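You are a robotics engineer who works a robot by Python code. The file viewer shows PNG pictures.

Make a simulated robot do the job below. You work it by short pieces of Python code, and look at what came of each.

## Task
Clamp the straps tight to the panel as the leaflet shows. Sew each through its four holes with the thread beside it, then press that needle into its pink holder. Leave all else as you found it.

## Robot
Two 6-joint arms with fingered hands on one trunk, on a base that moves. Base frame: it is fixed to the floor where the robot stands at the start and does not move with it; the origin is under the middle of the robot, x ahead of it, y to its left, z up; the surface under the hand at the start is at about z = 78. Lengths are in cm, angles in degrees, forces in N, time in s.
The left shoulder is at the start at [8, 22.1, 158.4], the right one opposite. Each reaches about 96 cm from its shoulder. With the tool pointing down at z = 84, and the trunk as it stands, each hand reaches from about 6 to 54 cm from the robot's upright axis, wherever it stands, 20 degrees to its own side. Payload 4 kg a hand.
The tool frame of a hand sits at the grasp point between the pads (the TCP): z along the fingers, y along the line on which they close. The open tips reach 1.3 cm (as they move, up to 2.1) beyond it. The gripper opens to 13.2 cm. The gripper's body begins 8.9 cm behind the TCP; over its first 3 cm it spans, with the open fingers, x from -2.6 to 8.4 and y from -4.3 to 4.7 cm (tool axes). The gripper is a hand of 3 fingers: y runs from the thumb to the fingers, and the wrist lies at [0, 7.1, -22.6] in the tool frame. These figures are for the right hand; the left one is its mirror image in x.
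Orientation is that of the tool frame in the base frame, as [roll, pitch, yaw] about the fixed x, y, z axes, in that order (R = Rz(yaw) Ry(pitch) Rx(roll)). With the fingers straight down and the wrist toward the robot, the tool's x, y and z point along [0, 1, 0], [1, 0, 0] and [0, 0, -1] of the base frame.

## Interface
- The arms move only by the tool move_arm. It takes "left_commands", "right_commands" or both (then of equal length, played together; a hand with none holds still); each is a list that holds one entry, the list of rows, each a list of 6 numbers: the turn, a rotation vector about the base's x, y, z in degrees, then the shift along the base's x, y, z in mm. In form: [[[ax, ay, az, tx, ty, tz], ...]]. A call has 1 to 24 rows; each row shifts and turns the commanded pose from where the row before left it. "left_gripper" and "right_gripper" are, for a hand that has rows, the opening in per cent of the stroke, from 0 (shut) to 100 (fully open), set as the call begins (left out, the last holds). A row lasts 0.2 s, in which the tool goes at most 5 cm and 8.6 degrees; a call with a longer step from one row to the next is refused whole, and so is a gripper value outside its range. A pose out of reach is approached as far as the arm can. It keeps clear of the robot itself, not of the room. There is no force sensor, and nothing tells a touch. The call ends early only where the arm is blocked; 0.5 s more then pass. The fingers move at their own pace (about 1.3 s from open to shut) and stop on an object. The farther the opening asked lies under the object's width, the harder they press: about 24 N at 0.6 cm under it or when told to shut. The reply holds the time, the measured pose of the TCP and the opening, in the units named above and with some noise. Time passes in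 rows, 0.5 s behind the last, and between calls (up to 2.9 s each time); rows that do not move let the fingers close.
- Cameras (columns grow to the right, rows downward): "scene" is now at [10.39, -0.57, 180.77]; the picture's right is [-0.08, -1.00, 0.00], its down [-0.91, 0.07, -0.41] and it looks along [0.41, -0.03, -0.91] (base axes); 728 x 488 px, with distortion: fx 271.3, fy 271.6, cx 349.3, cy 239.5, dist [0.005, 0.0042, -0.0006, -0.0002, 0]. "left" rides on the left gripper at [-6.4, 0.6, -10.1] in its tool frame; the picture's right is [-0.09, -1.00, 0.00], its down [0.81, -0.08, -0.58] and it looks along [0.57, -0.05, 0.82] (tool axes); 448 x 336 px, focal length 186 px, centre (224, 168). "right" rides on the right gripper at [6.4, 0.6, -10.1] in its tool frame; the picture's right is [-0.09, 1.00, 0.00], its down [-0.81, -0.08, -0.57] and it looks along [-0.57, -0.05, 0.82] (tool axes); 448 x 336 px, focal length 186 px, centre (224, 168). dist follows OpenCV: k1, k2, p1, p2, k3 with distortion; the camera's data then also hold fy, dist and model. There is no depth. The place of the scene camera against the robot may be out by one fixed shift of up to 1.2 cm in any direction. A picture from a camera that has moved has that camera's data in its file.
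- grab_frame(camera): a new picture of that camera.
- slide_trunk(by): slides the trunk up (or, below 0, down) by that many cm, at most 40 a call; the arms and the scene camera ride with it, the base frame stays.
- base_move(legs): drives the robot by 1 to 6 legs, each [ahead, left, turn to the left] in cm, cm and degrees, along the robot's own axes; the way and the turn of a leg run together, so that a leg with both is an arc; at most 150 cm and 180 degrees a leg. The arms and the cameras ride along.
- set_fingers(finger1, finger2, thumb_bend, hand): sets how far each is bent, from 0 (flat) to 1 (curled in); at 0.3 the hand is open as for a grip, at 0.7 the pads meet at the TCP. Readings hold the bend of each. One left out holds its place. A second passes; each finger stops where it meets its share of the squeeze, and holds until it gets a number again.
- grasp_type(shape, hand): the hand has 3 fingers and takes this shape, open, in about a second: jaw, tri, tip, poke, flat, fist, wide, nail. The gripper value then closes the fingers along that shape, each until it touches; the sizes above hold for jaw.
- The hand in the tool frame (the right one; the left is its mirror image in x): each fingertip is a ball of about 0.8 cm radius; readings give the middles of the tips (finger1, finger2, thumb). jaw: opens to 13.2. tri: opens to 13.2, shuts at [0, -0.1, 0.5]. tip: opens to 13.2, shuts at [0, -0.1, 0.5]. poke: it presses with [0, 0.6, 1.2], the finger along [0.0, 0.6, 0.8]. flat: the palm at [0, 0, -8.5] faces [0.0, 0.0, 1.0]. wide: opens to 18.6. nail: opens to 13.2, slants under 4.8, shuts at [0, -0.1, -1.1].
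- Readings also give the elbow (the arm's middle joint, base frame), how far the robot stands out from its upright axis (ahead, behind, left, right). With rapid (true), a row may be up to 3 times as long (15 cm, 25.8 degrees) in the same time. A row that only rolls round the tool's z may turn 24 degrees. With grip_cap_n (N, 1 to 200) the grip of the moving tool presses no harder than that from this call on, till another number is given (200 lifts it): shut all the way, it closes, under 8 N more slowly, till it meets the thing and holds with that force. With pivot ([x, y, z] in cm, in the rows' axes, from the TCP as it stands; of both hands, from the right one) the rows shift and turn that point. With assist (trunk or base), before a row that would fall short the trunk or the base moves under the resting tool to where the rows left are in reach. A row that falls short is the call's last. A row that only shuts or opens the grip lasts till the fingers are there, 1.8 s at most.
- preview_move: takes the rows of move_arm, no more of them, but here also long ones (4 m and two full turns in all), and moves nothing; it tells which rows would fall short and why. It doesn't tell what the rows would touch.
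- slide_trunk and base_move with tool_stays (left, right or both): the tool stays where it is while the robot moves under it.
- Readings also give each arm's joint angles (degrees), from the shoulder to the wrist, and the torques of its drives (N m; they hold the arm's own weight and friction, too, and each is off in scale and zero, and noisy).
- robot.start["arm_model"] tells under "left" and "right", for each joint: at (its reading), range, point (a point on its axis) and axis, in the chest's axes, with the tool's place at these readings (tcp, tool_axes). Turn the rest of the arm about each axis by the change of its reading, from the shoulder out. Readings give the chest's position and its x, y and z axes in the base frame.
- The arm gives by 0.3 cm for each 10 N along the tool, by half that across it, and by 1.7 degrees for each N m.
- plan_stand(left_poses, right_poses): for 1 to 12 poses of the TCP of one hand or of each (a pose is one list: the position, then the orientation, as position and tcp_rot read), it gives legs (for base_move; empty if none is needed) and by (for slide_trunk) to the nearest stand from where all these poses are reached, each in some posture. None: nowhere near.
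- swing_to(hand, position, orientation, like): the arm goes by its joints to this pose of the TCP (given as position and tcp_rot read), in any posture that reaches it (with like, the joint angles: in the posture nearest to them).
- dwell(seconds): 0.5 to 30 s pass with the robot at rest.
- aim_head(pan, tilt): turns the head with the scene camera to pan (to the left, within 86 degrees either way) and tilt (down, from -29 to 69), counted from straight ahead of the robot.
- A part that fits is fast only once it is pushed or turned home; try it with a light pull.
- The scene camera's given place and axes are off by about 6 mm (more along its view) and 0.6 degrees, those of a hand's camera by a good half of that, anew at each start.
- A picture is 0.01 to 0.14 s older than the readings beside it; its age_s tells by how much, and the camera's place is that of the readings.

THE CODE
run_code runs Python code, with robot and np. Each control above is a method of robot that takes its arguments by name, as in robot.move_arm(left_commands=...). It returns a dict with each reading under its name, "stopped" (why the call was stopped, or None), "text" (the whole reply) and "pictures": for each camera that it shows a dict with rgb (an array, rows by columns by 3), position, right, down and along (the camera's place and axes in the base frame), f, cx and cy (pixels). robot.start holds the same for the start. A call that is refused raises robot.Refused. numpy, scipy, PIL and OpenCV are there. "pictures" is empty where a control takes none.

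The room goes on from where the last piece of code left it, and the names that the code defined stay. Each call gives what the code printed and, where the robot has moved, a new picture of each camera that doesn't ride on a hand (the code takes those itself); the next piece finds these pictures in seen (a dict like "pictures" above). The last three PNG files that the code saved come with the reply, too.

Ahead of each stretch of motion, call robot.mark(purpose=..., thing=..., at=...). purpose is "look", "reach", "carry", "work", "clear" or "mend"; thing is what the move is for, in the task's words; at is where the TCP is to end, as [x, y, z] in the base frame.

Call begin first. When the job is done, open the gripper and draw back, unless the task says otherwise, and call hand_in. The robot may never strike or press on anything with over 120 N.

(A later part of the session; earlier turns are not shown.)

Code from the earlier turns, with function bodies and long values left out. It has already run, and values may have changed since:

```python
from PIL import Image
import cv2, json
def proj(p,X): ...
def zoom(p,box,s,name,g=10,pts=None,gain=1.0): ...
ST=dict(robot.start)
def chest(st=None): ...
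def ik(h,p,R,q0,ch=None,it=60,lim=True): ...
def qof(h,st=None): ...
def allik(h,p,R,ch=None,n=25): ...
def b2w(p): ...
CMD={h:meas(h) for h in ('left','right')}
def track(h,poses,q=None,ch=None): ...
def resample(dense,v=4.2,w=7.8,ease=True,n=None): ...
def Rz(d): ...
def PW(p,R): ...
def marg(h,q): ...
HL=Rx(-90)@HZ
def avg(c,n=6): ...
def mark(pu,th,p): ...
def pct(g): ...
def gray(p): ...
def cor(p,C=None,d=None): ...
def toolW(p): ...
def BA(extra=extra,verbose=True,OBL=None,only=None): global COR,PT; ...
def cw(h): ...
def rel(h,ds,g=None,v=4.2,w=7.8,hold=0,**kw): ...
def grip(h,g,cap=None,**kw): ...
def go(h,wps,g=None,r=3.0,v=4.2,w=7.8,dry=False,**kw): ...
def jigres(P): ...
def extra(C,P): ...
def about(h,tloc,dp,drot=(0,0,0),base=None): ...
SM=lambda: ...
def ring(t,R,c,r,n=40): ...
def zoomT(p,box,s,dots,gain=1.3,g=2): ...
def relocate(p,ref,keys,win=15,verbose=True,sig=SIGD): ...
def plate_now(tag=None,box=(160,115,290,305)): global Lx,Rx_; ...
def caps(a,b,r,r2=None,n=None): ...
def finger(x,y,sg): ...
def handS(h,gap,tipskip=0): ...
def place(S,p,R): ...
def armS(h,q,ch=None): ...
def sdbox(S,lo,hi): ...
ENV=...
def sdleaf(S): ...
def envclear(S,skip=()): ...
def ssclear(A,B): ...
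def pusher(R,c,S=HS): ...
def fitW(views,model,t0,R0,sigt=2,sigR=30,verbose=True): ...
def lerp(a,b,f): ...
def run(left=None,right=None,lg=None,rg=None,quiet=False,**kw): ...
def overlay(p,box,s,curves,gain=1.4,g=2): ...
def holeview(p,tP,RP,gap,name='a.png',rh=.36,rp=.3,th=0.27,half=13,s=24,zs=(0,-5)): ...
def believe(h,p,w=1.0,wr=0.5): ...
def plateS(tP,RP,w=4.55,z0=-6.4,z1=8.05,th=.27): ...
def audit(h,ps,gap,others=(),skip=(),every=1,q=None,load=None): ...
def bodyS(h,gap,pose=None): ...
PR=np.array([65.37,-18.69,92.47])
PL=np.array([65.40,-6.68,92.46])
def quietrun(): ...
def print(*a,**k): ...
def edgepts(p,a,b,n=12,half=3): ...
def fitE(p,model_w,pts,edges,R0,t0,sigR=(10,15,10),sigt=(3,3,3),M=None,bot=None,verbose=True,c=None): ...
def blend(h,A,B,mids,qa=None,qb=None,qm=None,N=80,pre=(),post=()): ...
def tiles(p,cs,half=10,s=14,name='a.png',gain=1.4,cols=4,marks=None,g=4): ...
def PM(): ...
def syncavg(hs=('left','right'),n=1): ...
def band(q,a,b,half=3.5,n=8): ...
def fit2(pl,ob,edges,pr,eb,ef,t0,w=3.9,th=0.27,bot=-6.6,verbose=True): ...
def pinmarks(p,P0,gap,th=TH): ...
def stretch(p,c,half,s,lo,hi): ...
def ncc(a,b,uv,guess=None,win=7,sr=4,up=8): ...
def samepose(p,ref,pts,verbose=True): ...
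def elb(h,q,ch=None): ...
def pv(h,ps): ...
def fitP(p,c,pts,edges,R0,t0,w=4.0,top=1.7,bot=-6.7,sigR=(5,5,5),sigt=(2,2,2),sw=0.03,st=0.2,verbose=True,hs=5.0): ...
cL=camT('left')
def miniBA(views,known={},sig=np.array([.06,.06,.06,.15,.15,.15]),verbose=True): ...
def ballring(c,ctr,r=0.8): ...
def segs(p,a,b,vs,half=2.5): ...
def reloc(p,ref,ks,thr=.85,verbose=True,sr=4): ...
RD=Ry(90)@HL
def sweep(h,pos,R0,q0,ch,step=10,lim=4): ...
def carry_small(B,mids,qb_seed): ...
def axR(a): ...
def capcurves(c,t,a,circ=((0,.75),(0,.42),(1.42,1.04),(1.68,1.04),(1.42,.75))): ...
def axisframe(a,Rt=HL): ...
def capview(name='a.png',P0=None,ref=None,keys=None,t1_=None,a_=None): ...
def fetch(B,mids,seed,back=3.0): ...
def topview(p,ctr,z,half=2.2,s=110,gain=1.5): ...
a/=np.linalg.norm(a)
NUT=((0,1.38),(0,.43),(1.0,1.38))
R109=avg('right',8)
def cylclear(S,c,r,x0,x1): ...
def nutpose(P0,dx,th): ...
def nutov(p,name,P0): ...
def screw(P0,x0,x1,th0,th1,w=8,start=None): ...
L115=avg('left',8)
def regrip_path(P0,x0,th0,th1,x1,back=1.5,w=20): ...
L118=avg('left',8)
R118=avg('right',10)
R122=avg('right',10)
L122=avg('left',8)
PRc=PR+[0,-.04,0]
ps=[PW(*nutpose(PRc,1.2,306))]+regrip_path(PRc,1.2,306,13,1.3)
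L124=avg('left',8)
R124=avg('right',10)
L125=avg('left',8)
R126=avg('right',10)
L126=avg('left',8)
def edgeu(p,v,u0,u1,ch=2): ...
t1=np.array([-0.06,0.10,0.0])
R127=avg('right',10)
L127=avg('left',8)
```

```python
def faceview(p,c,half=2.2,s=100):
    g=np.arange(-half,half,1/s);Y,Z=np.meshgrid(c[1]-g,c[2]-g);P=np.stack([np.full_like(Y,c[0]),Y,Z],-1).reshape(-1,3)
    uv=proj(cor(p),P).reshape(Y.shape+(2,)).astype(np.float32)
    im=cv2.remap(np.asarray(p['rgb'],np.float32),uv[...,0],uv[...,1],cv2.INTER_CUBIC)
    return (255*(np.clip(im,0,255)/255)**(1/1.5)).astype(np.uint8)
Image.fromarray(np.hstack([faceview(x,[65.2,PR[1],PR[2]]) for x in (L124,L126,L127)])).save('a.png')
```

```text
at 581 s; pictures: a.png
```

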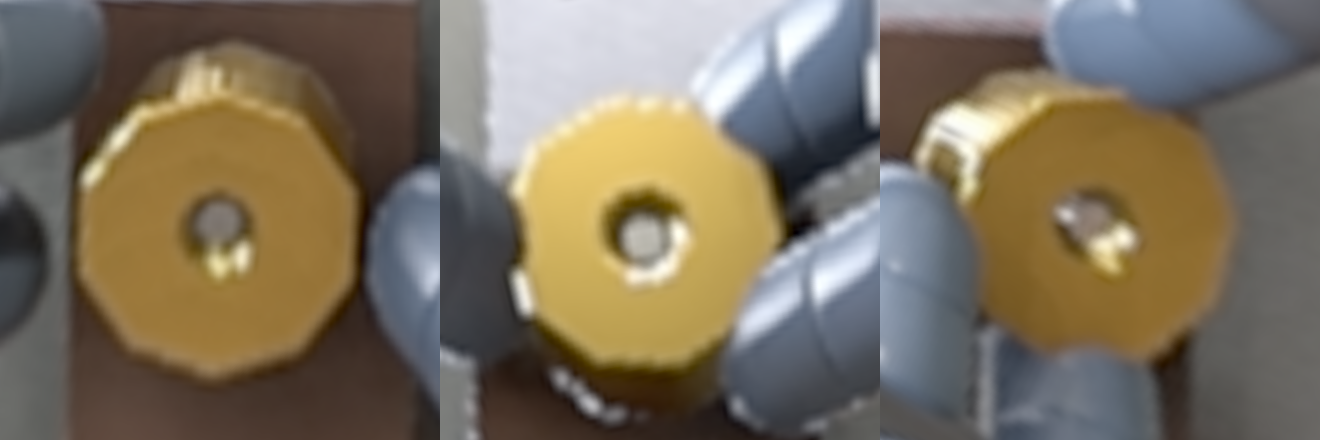

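```python
ps=[PW(*nutpose(PRc,1.2,301))]+regrip_path(PRc,1.2,301,192,1.4,back=1.0)
mark('work','right thumb nut',b2w(ps[-1][0]))
run(left=ps,lg=pct(3.2),rapid=True,quiet=True)
L128=avg('left',8);R128=avg('right',10)
run(left=[CMD['left']]*3,lg=0,grip_cap_n=200,quiet=True);print(ST['left_fingertips'],ST['left_joint torques'])
L129=avg('left',8)
run(left=screw(PRc,1.4,1.42,192,214,w=6)+[PW(*nutpose(PRc,1.42,214))])
R130=avg('right',10);L130=avg('left',8)
Image.fromarray(np.hstack([faceview(x,[65.25,PR[1],PR[2]]) for x in (L128,L129,L130)])).save('a.png')
Image.fromarray(np.hstack([zoom(x,(205,85,255,135),8,None,5,gain=1.6) for x in (R124,R128,R130)])).save('b.png')
print(ST['left_fingertips'],ST['left_joint torques'])
```

```text
[[-1.22, 1.59, 0.5], [1.18, 1.54, 0.56], [0.02, -1.88, 0.29]] [-2.46, 15.42, -0.55, 8.52, -0.75, 0.19, 0.07]
t 585.9
left W [ 65.26 -18.42  92.58] err [0.07 0.26 0.  ] rot err [-0.32  0.23 -0.09] gap 2.06 q [ -44.8   22.2   76.8 -108.3  -75.1  -31.9]
[[-1.22, 1.59, 0.5], [1.18, 1.54, 0.56], [0.0, -1.78, 0.26]] [-1.63, 13.83, -0.67, 9.48, -0.83, 0.05, -0.13]
at 586 s; pictures: scene, a.png, b.png
```

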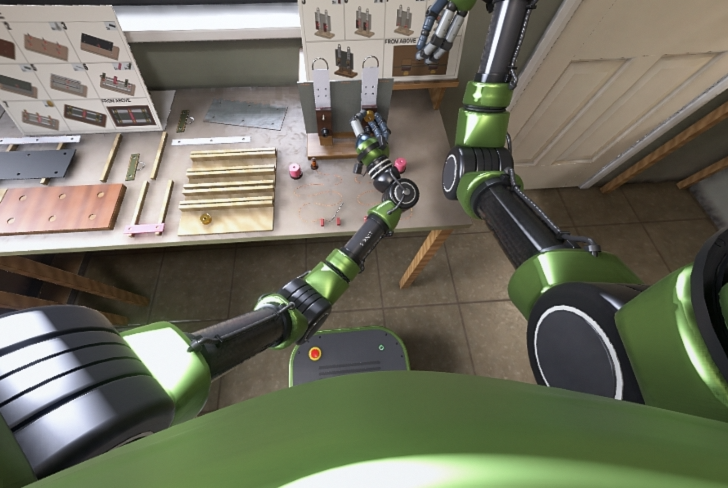

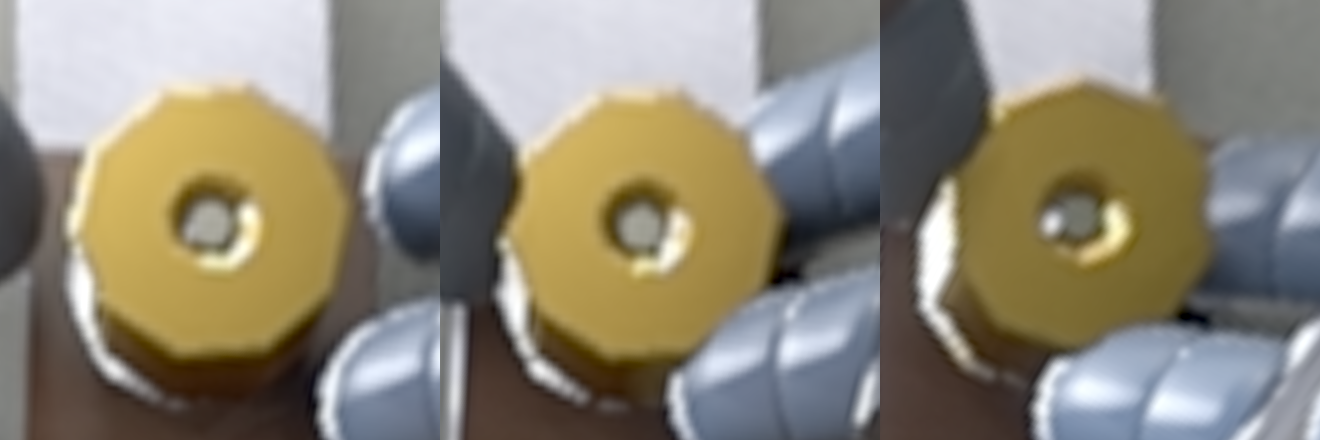

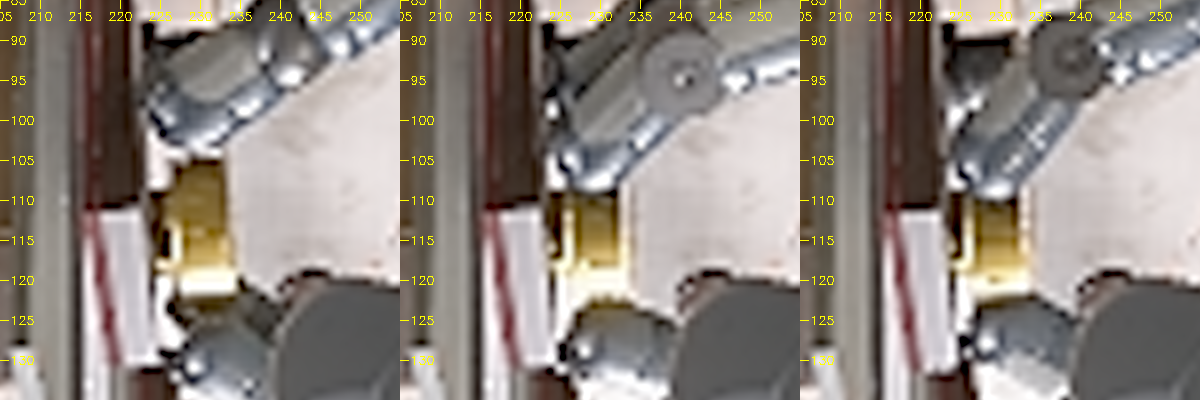

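```python
Image.fromarray(np.hstack([zoom(x,(120,100,280,240),4,None,20,gain=1.8) for x in (L122,L127)])).save('a.png')
Image.fromarray(np.hstack([zoom(x,(210,80,280,135),8,None,5,gain=1.6) for x in (R122,R127)])).save('b.png')
```

```text
at 586 s; pictures: a.png, b.png
```

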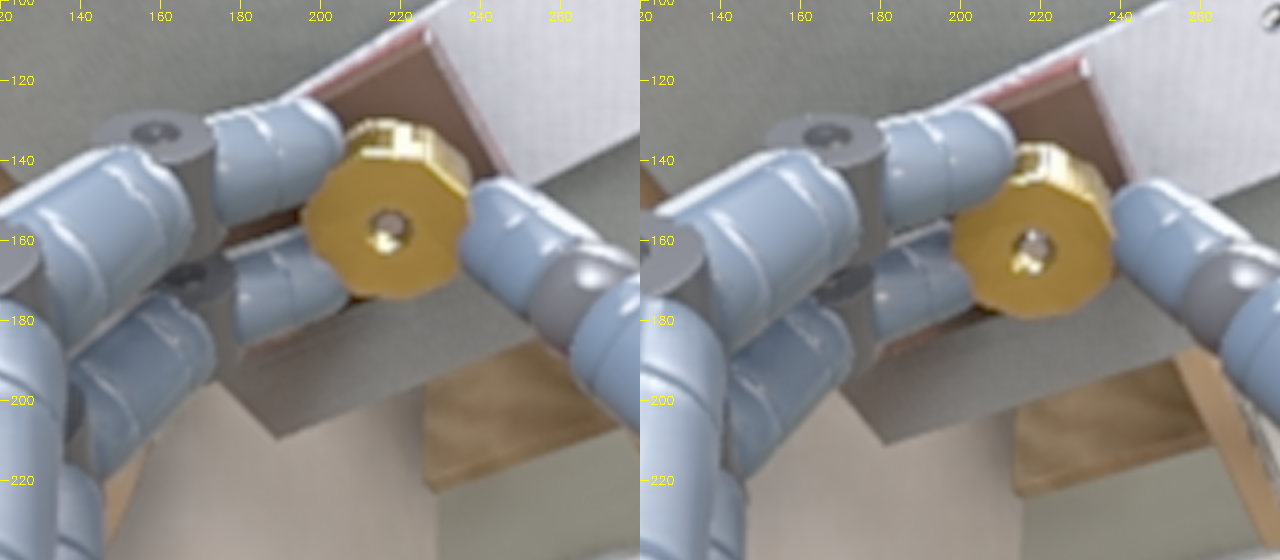

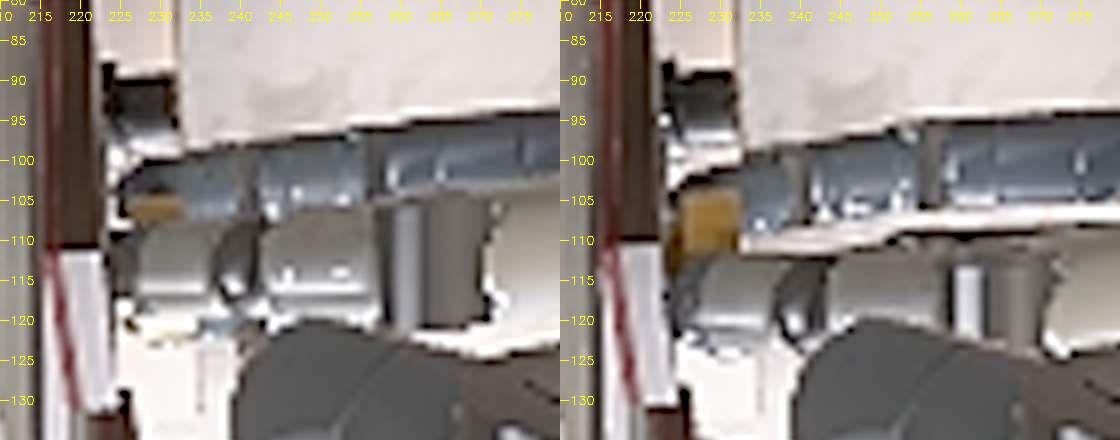

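```python
t1=np.array([-0.03,0.08,0.0]);tP=t1+1.6*a
PRc=PR+[0,.06,0]
mark('work','right thumb nut',nutpose(PRc,1.45,298)[0])
Ls=[L130]
for th0,th1 in ((214,242),(242,270),(270,298)):
    run(left=screw(PRc,1.45,1.46,th0,th1,w=8.2));Ls.append(avg('left',6));print(ST['left_fingertips'],ST['left_joint torques'])
Image.fromarray(np.hstack([faceview(x,[65.25,PR[1],PR[2]],s=70) for x in Ls])).save('a.png')
Image.fromarray(np.hstack([zoom(x,(185,120,255,190),4.5,None,10,gain=1.8) for x in Ls])).save('c.png')
```

```text
t 587.7
left W [ 65.27 -18.56  92.47] err [ 0.04  0.06 -0.09] rot err [-0.3   0.09  0.1 ] gap 2.07 q [ -43.    19.7   77.  -123.7  -63.7  -45.8]
[[-1.22, 1.59, 0.5], [1.18, 1.54, 0.56], [0.0, -1.78, 0.26]] [-0.93, 13.95, -0.61, 8.84, -0.57, -0.3, -0.28]
t 589.4
left W [ 65.25 -18.6   92.59] err [0.02 0.06 0.04] rot err [-0.19  0.24  0.01] gap 2.06 q [ -40.4   16.4   80.4 -137.2  -47.8  -58.9]
[[-1.22, 1.59, 0.5], [1.18, 1.54, 0.56], [0.04, -1.98, 0.34]] [0.24, 11.56, -0.93, 8.78, -0.19, -0.89, -0.47]
t 591.0
left W [ 65.3  -18.71  92.52] err [ 0.07 -0.02 -0.  ] rot err [-0.35 -0.05  0.02] gap 2.05 q [ -37.6   13.5   85.4 -150.5  -29.1  -69.6]
[[-1.21, 1.51, 0.44], [1.18, 1.54, 0.56], [0.04, -1.98, 0.34]] [2.16, 11.19, -1.22, 7.59, 0.15, -0.64, -0.54]
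at 591 s; pictures: scene, a.png, c.png
```

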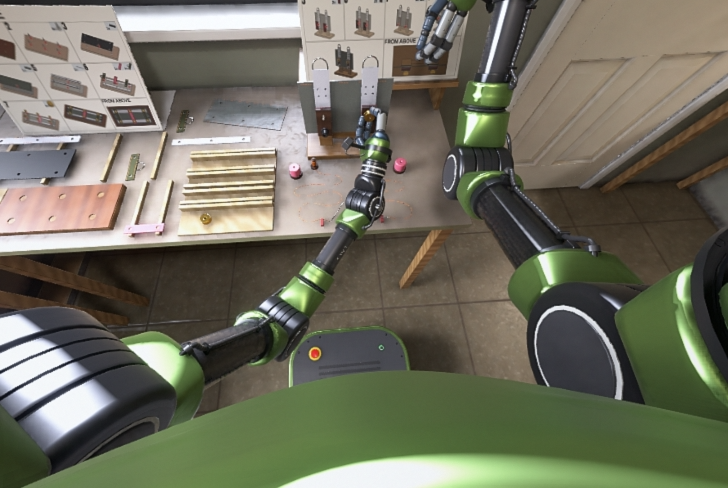

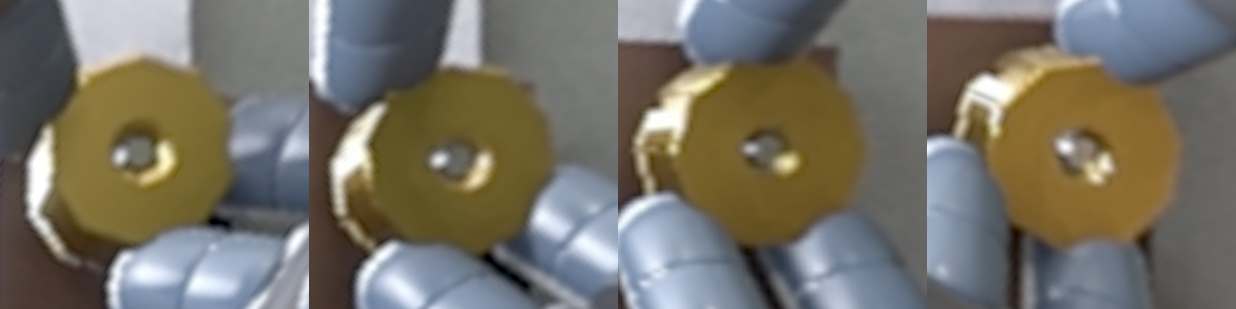

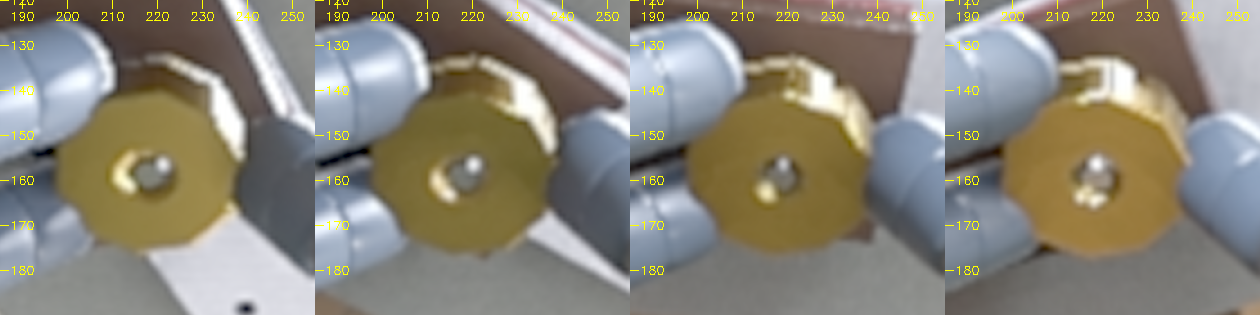

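```python
t1=np.array([-0.03,0.10,0.0]);tP=t1+1.6*a
PRc=PR+[0,0,0]
ps=[PW(*nutpose(PRc,1.25,298))]+regrip_path(PRc,1.25,298,8,1.38)
mark('work','right thumb nut',b2w(ps[-1][0]))
run(left=ps,lg=pct(3.2),rapid=True,quiet=True)
L131=avg('left',8);R131=avg('right',10)
run(left=[CMD['left']]*3,lg=0,grip_cap_n=200,quiet=True);print(ST['left_fingertips'],ST['left_joint torques'])
Ls=[avg('left',6)]
for th0,th1 in ((8,62),(62,116)):
    run(left=screw(PRc,1.44,1.46,th0,th1,w=8.2));Ls.append(avg('left',6));print(ST['left_fingertips'],ST['left_joint torques'])
Image.fromarray(np.hstack([faceview(x,[65.3,PR[1],PR[2]],s=70) for x in [L131]+Ls])).save('a.png')
Image.fromarray(np.hstack([zoom(x,(185,120,255,190),4.5,None,10,gain=1.8) for x in [L131]+Ls])).save('c.png')
Image.fromarray(np.hstack([zoom(x,(205,95,245,135),10,None,5,gain=1.6) for x in (R118,R124,R131)])).save('b.png')
```

```text
[[-1.17, 1.44, 0.5], [1.21, 1.34, 0.39], [-0.02, -1.94, 0.3]] [-0.77, 11.15, -0.88, 8.89, 0.2, 0.89, -0.09]
t 600.2
left W [ 65.34 -18.62  92.47] err [0.11 0.09 0.1 ] rot err [-0.   -0.07 -0.18] gap 1.92 q [-37.3  16.7 100.  -15.1 -61.4  50.3]
[[-1.17, 1.44, 0.5], [1.21, 1.34, 0.39], [0.0, -1.86, 0.18]] [-0.97, 11.07, -0.53, 6.65, -0.07, -0.07, -0.01]
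t 602.2
left W [ 65.39 -18.54  92.57] err [0.16 0.08 0.18] rot err [-0.46 -0.06 -0.22] gap 1.97 q [-42.5  21.9  92.6 -46.7 -81.5  21.7]
[[-1.2, 1.5, 0.54], [1.21, 1.34, 0.39], [0.0, -1.86, 0.18]] [1.5, 11.9, -0.82, 6.96, -0.75, -0.75, 0.05]
at 602 s; pictures: scene, a.png, c.png, b.png
```

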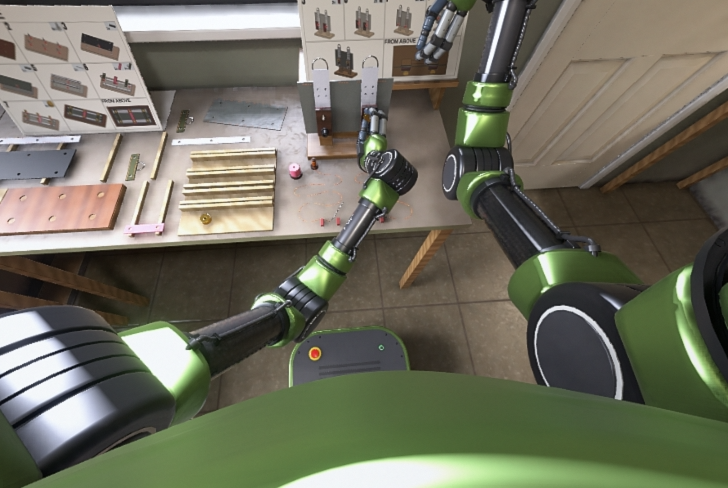

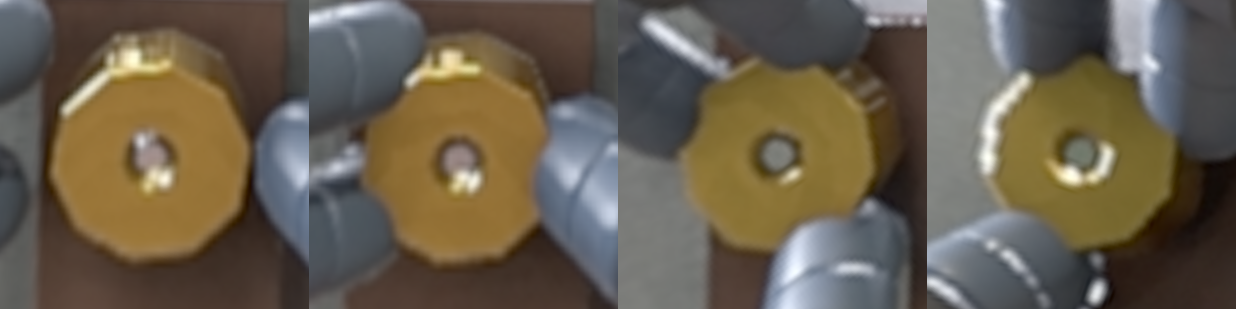

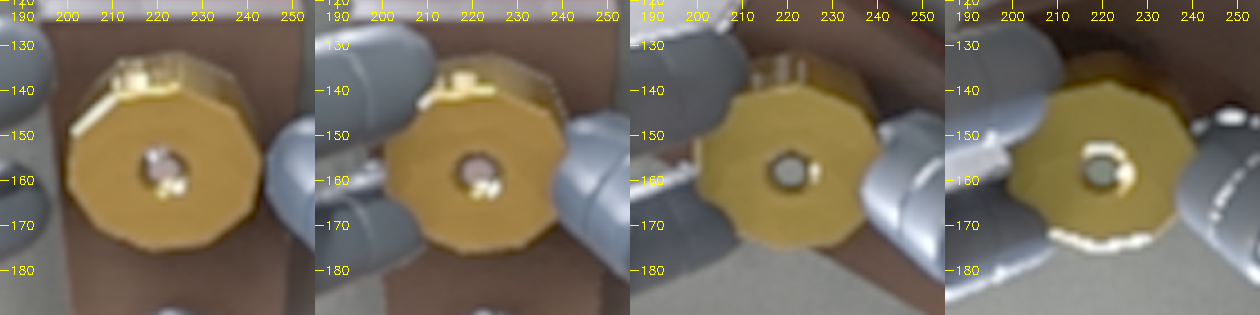

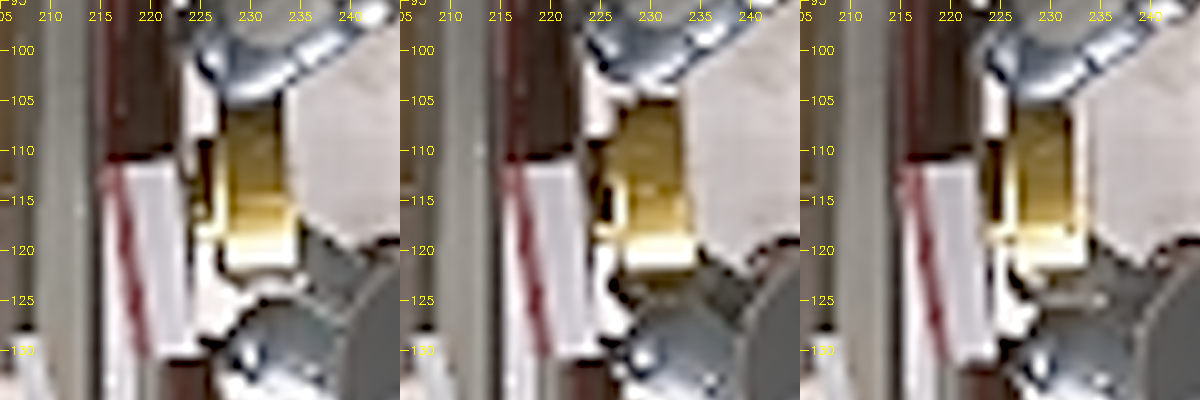

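```python
t1=np.array([-0.03,0.0,0.0]);tP=t1+1.6*a
PRc=PR+[0,0.04,0.0]
Ls=[Ls[-1]]
mark('work','right thumb nut',nutpose(PRc,1.5,296)[0])
for th0,th1 in ((116,206),(206,296)):
    run(left=screw(PRc,1.5,1.52,th0,th1,w=8.2));Ls.append(avg('left',6));print(ST['left_fingertips'],ST['left_joint torques'])
Image.fromarray(np.hstack([faceview(x,[65.3,PR[1],PR[2]],s=70) for x in Ls])).save('a.png')
Image.fromarray(np.hstack([zoom(x,(185,120,255,190),6,None,10,gain=1.8) for x in Ls])).save('c.png')
```

```text
t 605.2
left W [ 65.21 -18.64  92.74] err [-0.08  0.02  0.24] rot err [-0.8  -0.07 -0.28] gap 2.04 q [ -45.1   22.9   77.2 -103.5  -77.4  -27.2]
[[-1.26, 1.6, 0.52], [1.22, 1.19, 0.47], [0.0, -1.86, 0.18]] [2.97, 9.09, -0.68, 6.15, 0.14, -1.17, -0.91]
t 608.4
left W [ 65.34 -19.23  92.39] err [ 0.05 -0.55 -0.06] rot err [-0.29  0.27 -0.2 ] gap 1.68 q [ -38.1   13.9   84.7 -148.9  -30.5  -69.3]
[[-1.21, 2.09, 0.66], [1.22, -0.47, -0.3], [0.11, -1.66, 0.22]] [12.14, 8.07, -0.4, 9.8, -0.13, -3.51, -2.17]
at 608 s; pictures: scene, a.png, c.png
```

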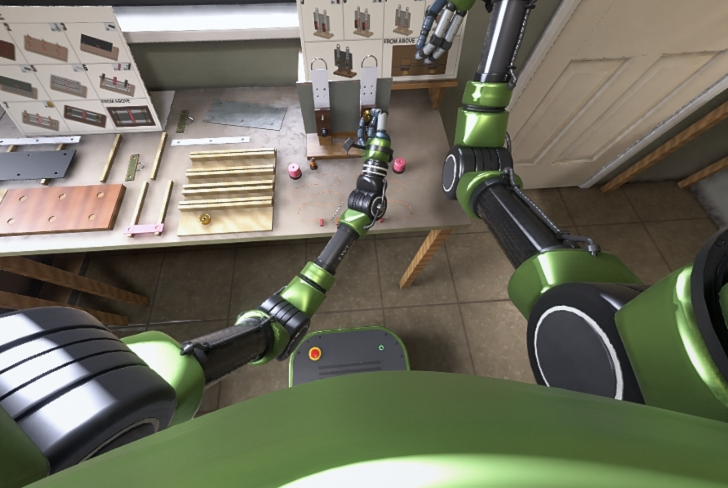

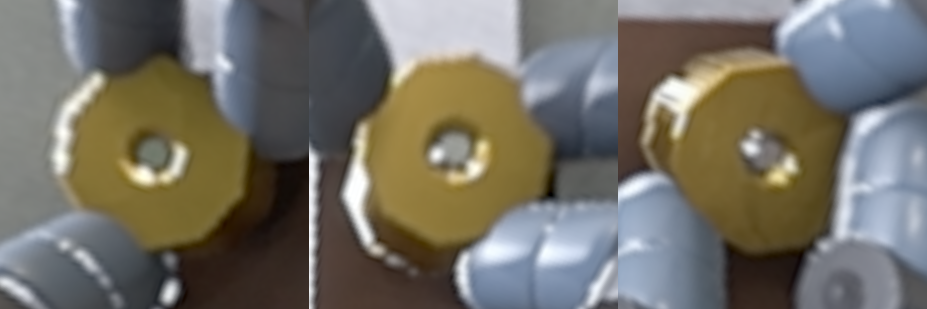

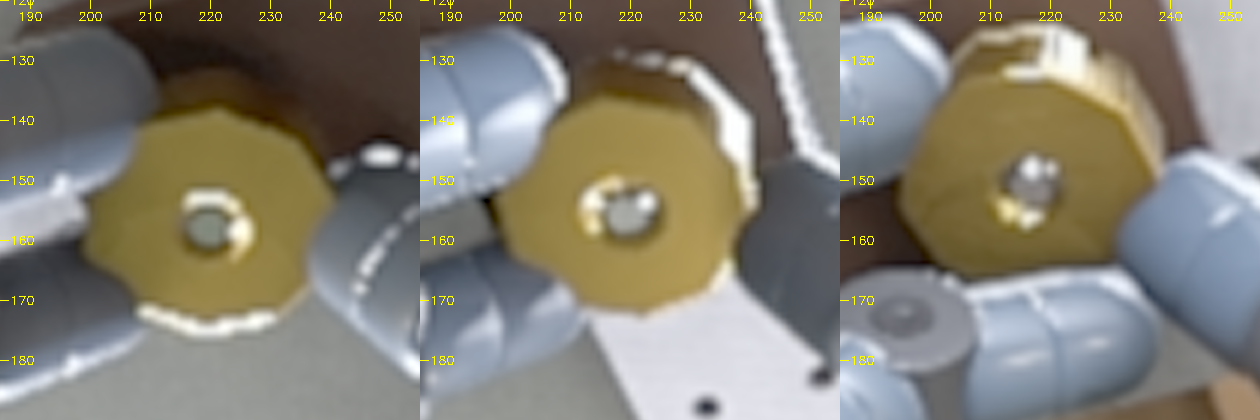

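```python
B=(np.array([45.03,26.56,84.0]),Rz(52)@RD)
for q in allik('left',*PW(*B)): print(q.round(0),marg('left',q),elb('left',q))
for q in allik('left',*PW(np.array([45.03,26.56,80.15]),Rz(52)@RD)): print(q.round(0),marg('left',q),elb('left',q))
for q in allik('left',*PW(*nutpose(PL,-1,0))): print('L',q.round(0),marg('left',q),elb('left',q))
```

```text
[  27.   13.  120.   39. -110.  135.] 4.855343952929971 [ 18.   28.2 -35.5]
[  27.   13.  120. -141.  110.  -45.] 4.844584223920691 [ 18.   28.2 -35.5]
[  27.   10.  117.   38. -105.  131.] 9.866130491942727 [ 16.1  27.2 -36.2]
[  27.   10.  117. -142.  105.  -49.] 9.859514361628982 [ 16.1  27.2 -36.2]
L [-20.   1. 110.  44. -28.  50.] 36.73893177083126 [ 11.2  20.9 -37.3]
L [ -20.    1.  110. -136.   28. -130.] 27.88870431115774 [ 11.2  20.9 -37.3]
at 608 s; pictures: none, as the robot has not moved
```

```python
ENV['nutR']=((65.2,PR[1]-1.4,PR[2]-1.4),(66.7,PR[1]+1.4,PR[2]+1.4))
pl,Rl=cw('left');A=(pl+[-2.5,0,0.2],Rl)
qa,_=ik('left',*PW(*A),qof('left'));qb,_=ik('left',*PW(*B),np.array([27,13,120,39,-110,135.]))
d=blend('left',A,B,[(.3,(56.5,-12,96)),(.55,(52,2,97)),(.8,(47,18.5,92))],qa=qa,qb=qb,pre=[(pl+[-.2,0,0],Rl)])
ps=resample(d,w=14,v=4.5);print(len(ps))
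SR=bodyS('right',2.4)
audit('left',ps,3.2,others=[SR],skip=('nutR','pinRu'));Q,E=track('left',ps);print([elb('left',q).tolist() for q in Q][::3],min(marg('left',q) for q in Q))
```

```text
26
[ 62.9 -18.7  92.7] [ -39.   11.   88. -147.  -30.  -72.]  env 1.6 capR [12.2] 
[ 62.  -18.2  93.1] [ -40.   10.   91. -136.  -35.  -70.]  env 2.7 capR [12.6] 
[ 61.2 -17.7  93.5] [ -41.    9.   94. -128.  -40.  -66.]  env 3.8 capR [12.2] 
[ 60.4 -17.1  93.9] [ -42.    9.   96. -122.  -46.  -59.]  env 4.6 capR [11.5] 
[ 59.6 -16.4  94.3] [ -43.    8.   97. -117.  -53.  -51.]  env 5.4 capR [11.2] 
[ 58.9 -15.7  94.7] [ -44.    7.   98. -113.  -59.  -43.]  env 6.3 capR [11.0] 
[ 58.1 -14.7  95.1] [ -44.    7.   99. -109.  -66.  -33.]  env 6.8 table [10.9] 
[ 57.4 -13.7  95.5] [ -45.    7.   99. -105.  -72.  -23.]  env 7.0 table [10.8] 
[ 56.7 -12.4  95.9] [ -46.    7.  100. -101.  -78.  -12.]  env 7.2 table [10.7] 
[ 56.  -10.9  96.3] [-46.   7. 100. -97. -84.  -1.]  env 7.3 table [10.6] 
[55.4 -9.2 96.6] [-47.   8. 101. -92. -89.   9.]  env 7.7 table [10.4] 
[54.7 -7.3 96.9] [-46.   8. 101. -87. -93.  20.]  env 8.5 table [9.9] 
[54.1 -5.1 97.1] [-46.   9. 103. -82. -96.  31.]  env 9.9 table [8.9] 
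[53.4 -2.8 97.2] [-45.  10. 105. -76. -99.  41.]  env 10.5 table [8.3] 
[52.7 -0.3 97.1] [ -44.   10.  108.  -71. -102.   51.]  env 11.0 table [8.3] 
[51.9  2.3 97. ] [ -42.   10.  111.  -64. -104.   60.]  env 11.8 holdL [9.3] 
[51.1  5.1 96.6] [ -39.   11.  115.  -58. -106.   69.]  env 11.9 rails [11.3] 
[50.2  7.9 96.1] [ -35.   11.  119.  -50. -107.   78.]  env 11.2 rails [14.4] 
[49.3 10.8 95.3] [ -30.   11.  124.  -42. -109.   86.]  env 10.8 rails [18.5] 
[48.4 13.7 94.3] [ -24.   11.  128.  -32. -111.   94.]  env 10.7 rails [23.0] 
[47.6 16.5 93.1] [ -16.   11.  132.  -21. -112.  102.]  env 10.1 rails [27.8] 
[46.8 19.1 91.6] [  -7.   11.  134.   -8. -113.  111.]  env 8.9 rails [31.2] 
[46.2 21.4 89.8] [   4.   12.  134.    6. -113.  119.]  env 7.4 rails [31.2] 
[45.7 23.5 87.7] [  14.   12.  131.   20. -112.  127.]  env 5.7 rails [31.2] 
[45.3 25.5 85.3] [  23.   13.  125.   33. -111.  133.]  env 3.6 rails [31.2] 
[45.  26.6 84. ] [  27.   13.  120.   39. -110.  135.]  env 2.6 rails [31.2] 
[[15.7, 15.6, -36.0], [14.1, 16.2, -36.4], [13.1, 16.6, -36.7], [13.0, 16.3, -36.7], [13.8, 15.6, -36.4], [15.1, 15.5, -36.1], [16.6, 17.1, -36.0], [18.1, 21.3, -35.9], [18.0, 27.2, -35.6]] 1.8262076062355987
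at 608 s; pictures: none, as the robot has not moved
```

```python
d=blend('left',A,B,[(.3,(56.5,-12,95.3)),(.55,(52,2,95)),(.8,(47,18.5,89.5))],qa=qa,qb=qb,pre=[(pl+[-.2,0,0],Rl)])
ps=resample(d,w=14,v=4.5);Q,E=track('left',ps);print(len(ps),min(marg('left',q) for q in Q))
mark('clear','right thumb nut',pl+[-.5,0,0])
run(left=[PW(pl+[-.1,-.1,0],Rl)]*2,lg=pct(3.2),quiet=True);print(ST['left_fingertips'])
L132=avg('left',6)
mark('reach','left thumb nut',B[0])
run(left=ps,rapid=True)
L133=avg('left',8);R133=avg('right',10)
Image.fromarray(topview(L133,PT['n1'],80.2)).save('a.png')
Image.fromarray(zoom(L133,(0,0,448,336),2,None,50,gain=1.3,pts=[PT[k] for k in ('n1','rackFL','railF','railFR')])).save('b.png')
Image.fromarray(np.hstack([zoom(x,(205,85,245,165),10,None,5,gain=1.6) for x in (R109,R133)])).save('c.png')
```

```text
26 4.855037224406445
[[-1.16, 2.47, 0.58], [1.14, -0.41, -0.39], [-0.07, -2.41, 0.31]]
t 616.7
left W [45.12 26.82 83.96] err [ 0.09  0.26 -0.04] rot err [-0.03  0.25  0.05] gap 3.27 q [  27.4   13.   121.6   38.8 -110.6  135.7]
at 617 s; pictures: scene, a.png, b.png, c.png
```

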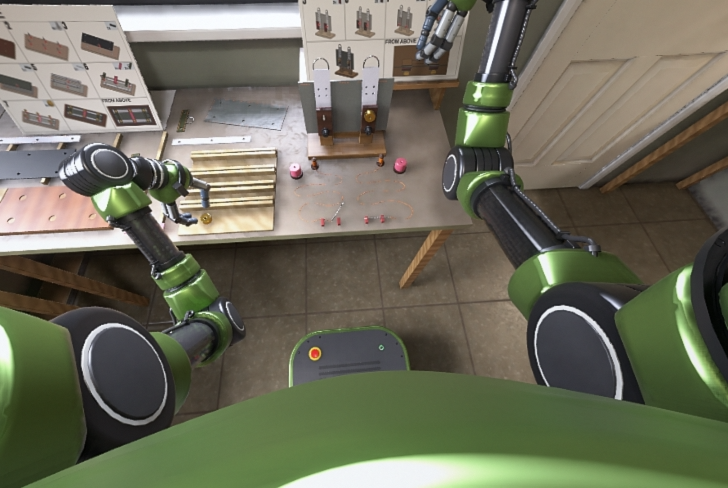

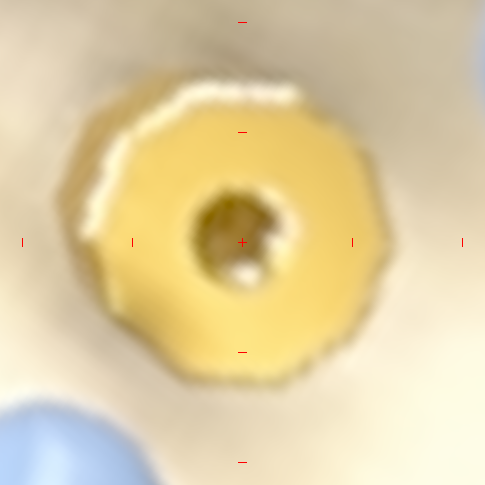

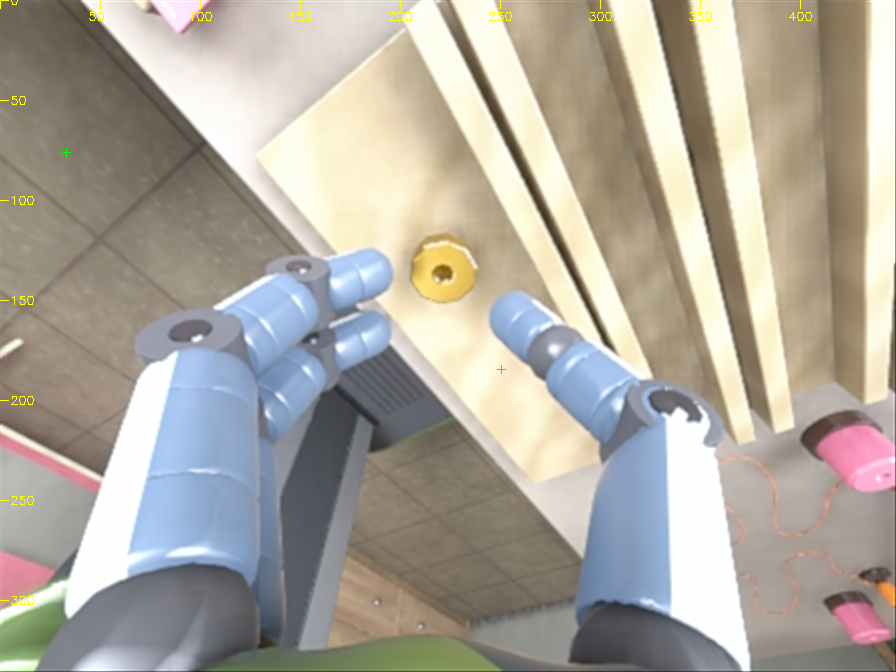

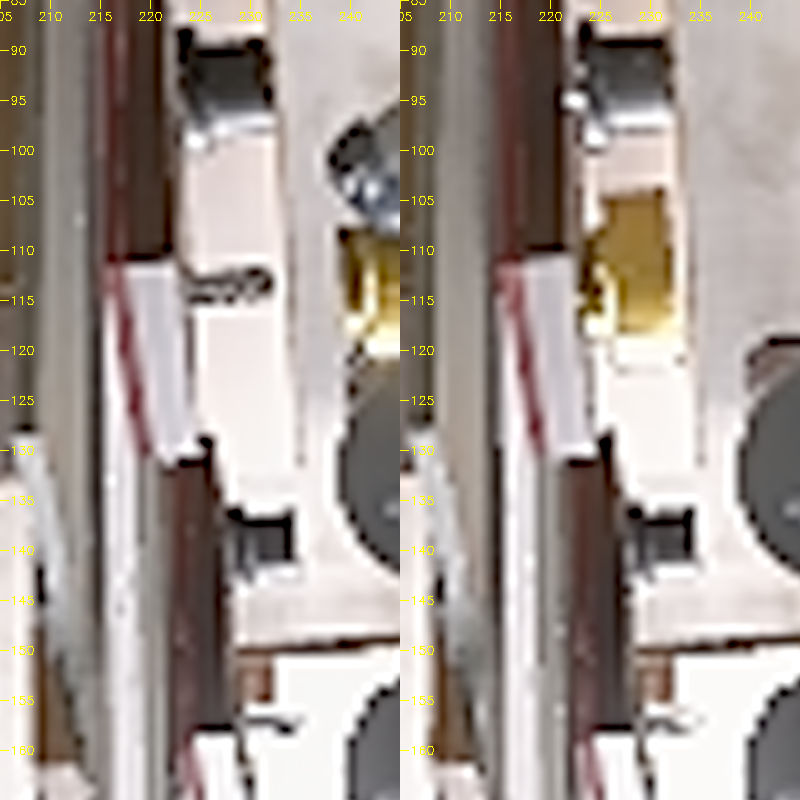

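```python
t,R=toolW(L133);nc=PT['n1']+[.05,.03,0]
tgt=nc-R@[-0.03,0.12,0];tgt[2]=80.15
d=tgt-t;print(t,d)
mark('reach','left thumb nut',tgt)
rel('left',[d],v=1.5,hold=1)
L134=avg('left',6)
Image.fromarray(overlay(L134,(180,110,260,205),9,[(proj(cL,ring(np.array([-.03,.12,0]),axR([0,0,1]),(x,0,0),r,60)),(255,0,0)) for x,r in NUT],gain=1.3,g=10)).save('c.png')
```

```text
[45.13 26.81 83.96] [ 0.03 -0.32 -3.81]
t 619.2
left W [45.25 26.51 80.17] err [ 0.19  0.27 -0.02] rot err [0.07 0.09 0.01] gap 3.16 q [  27.1    9.5  118.8   37.5 -105.5  131.8]
at 619 s; pictures: scene, c.png
```

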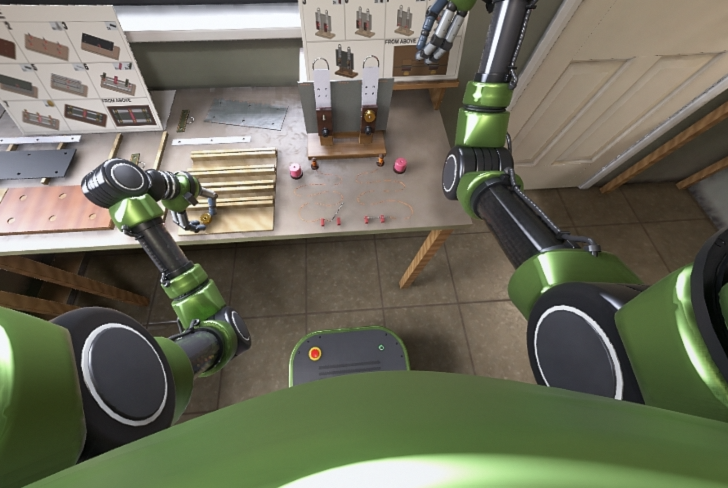

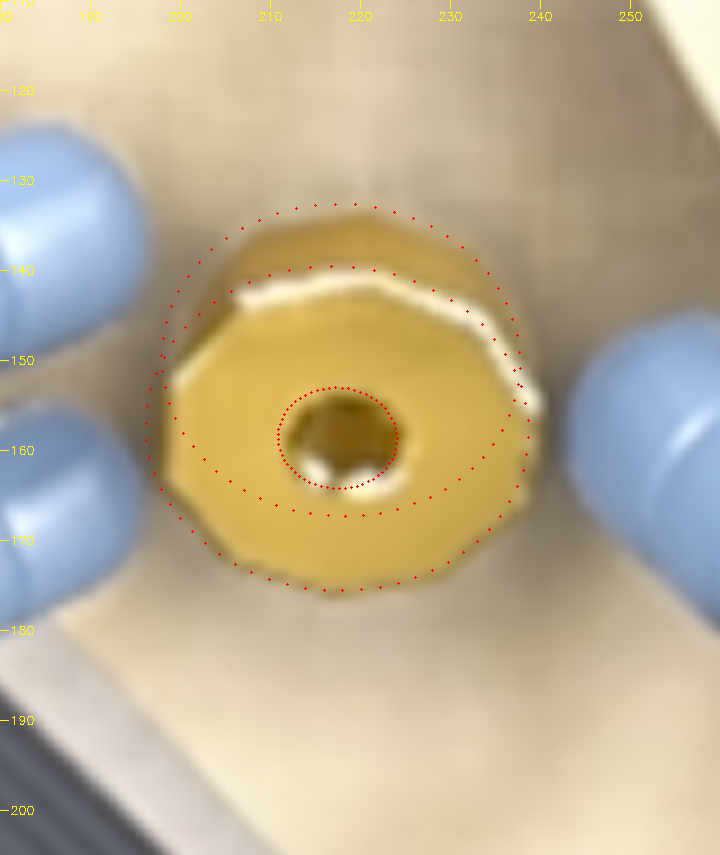

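```python
grip('left',0,15)
t1=np.array([-0.03,0.15,0.0]);a=np.array([0,-.02,1.]);tP=t1+1.6*a;RP=axisframe(a)
print(sweep('left',nutpose(PL,1.3,0)[0],HL,np.array([-20,1,110,44,-28,50.]),chest()))
B=nutpose(PL,-0.9,-28)
ps=carry_small(B,[(.3,(47,20,89)),(.65,(54,5,93))],np.array([-20,1,110,60,-28,40.]))
audit('left',ps,1.9,others=[SR],skip=('n1',),every=2)
```

```text
t 623.0 gap 1.86 [[-1.26, 1.77, 0.65], [1.14, 1.76, 0.53], [0.04, -2.09, 0.51]] [0.64, 0.65, 0.64]
{1: (280, [-26.0, 6.0, 92.0, -156.0, -34.0, -44.0], 9), -1: (-40, [-21.0, 4.0, 99.0, 135.0, -17.0, -8.0], 29)}
18 margin 7.61209650551983 j3 132.3386183193713 [[16.9, 27.3, -36.0], [14.5, 26.5, -36.7], [11.3, 24.9, -37.3], [7.2, 22.2, -37.7], [4.3, 21.8, -37.6], [7.3, 22.2, -37.7]]
[45.1 26.2 81.9] [  27.   11.  119.   38. -107.  134.]  env 1.3 rails [31.6] 
[45.3 25.  84.3] [  28.    9.  125.   46. -106.  125.]  env 3.2 rails [31.6] 
[45.8 23.3 86.4] [  31.    6.  129.   56. -104.  115.]  env 5.1 rails [31.6] 
[46.7 20.7 88.6] [ 32.   2. 132.  66. -99. 103.]  env 6.3 rails [31.6] 
[48.5 16.5 90.5] [ 29.  -3. 132.  73. -90.  90.]  env 7.5 rails [31.6] 
[51.1 10.7 92.1] [ 20.  -8. 131.  78. -75.  74.]  env 8.8 rails [31.6] 
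[54.1  4.7 93. ] [  7. -10. 126.  82. -57.  58.]  env 9.1 rails [31.6] 
[57.6 -1.1 93.1] [ -8.  -8. 118.  89. -36.  39.]  env 7.7 pinLu [26.9] 
[61.3 -6.7 92.5] [-22.  -2. 108.  96. -14.  21.]  env 3.0 pinLu [20.9] 
[62.9 -6.8 92.5] [-21.   1. 105.  96. -14.  20.]  env 1.7 pinLu [20.4]
at 623 s; pictures: scene
```

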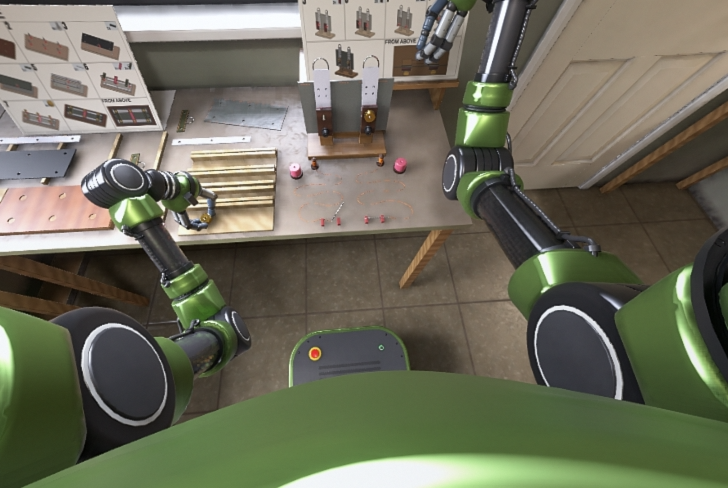

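```python
mark('carry','left thumb nut',B[0])
run(left=ps+[ps[-1]])
L135=avg('left',10);R135=avg('right',8);p=L135
Image.fromarray(zoom(p,(0,0,448,336),2,None,50,gain=1.3)).save('b.png')
Image.fromarray(overlay(p,(180,110,260,205),9,[(proj(cL,ring(t1,axR(a),(x,0,0),r,60)),(255,0,0)) for x,r in NUT]+[(proj(cor(p),ring(PL,np.eye(3),(x,0,0),.3,30)),(0,255,0)) for x in (0,1.3)],gain=1.8,g=10)).save('c.png')
print({k:proj(cor(p),PT[k]).round(1) for k in ('JFL','JFR','RuT','hL','hR')},ST['left_fingertips'])
```

```text
t 627.3
left W [62.79 -6.61 92.46] err [-0.11  0.22 -0.05] rot err [0.1  0.08 0.06] gap 2.14 q [-21.4  -0.3 106.5  96.7 -14.2  19.9]
{'JFL': array([ 98.1, 212. ]), 'JFR': array([280.2, 280. ]), 'RuT': array([326.4, 204.5]), 'hL': array([  3.7, 233.2]), 'hR': array([323.2, 329.4])} [[-1.23, 1.69, 0.5], [1.2, 1.56, 0.52], [-0.03, -1.85, 0.35]]
at 628 s; pictures: scene, b.png, c.png
```

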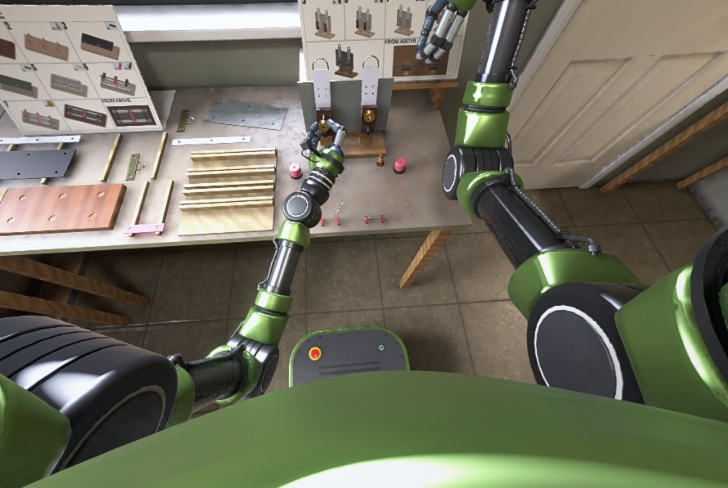

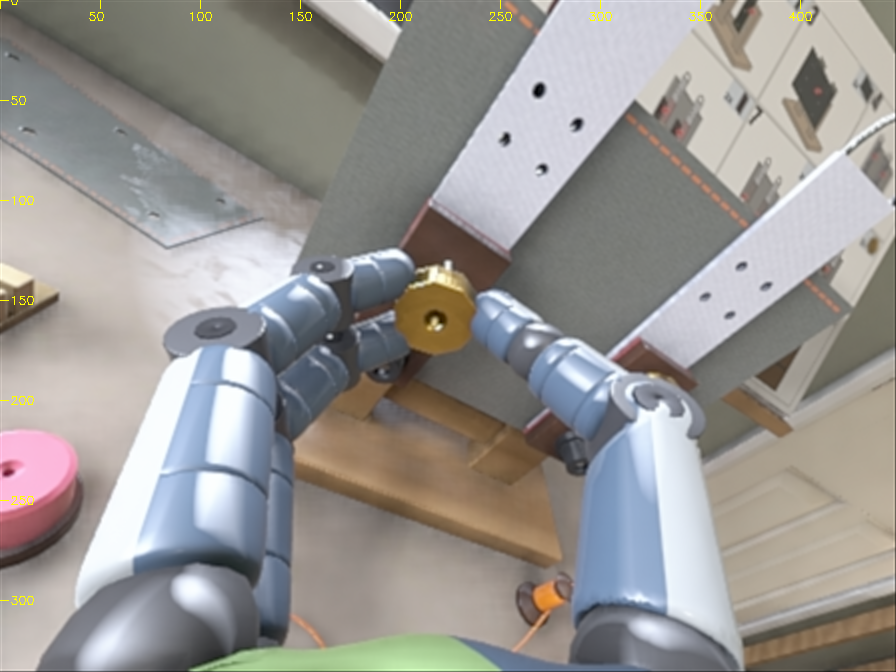

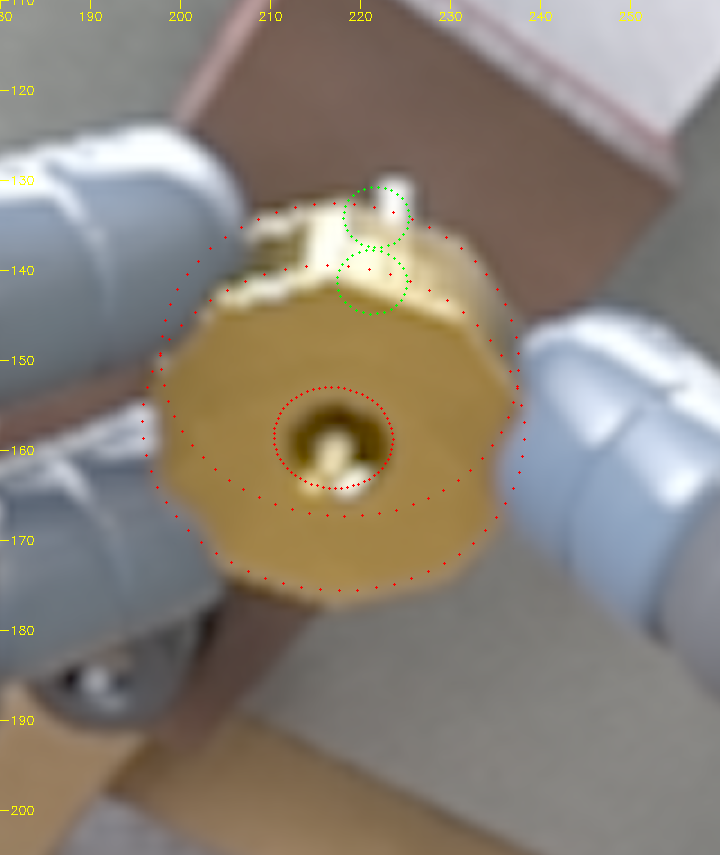

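```python
tiles(p,[(280.2,280),(8,233.2),(222,135),(217,160)],half=12,s=16,name='a.png',gain=1.6,cols=2,marks=[(proj(cor(p),np.array([PT[k] for k in ('JFR','hL')])),(255,0,0))])
Image.fromarray(zoom(R135,(215,130,265,180),14,None,5,gain=1.2)).save('b.png')
```

```text
at 628 s; pictures: a.png, b.png
```

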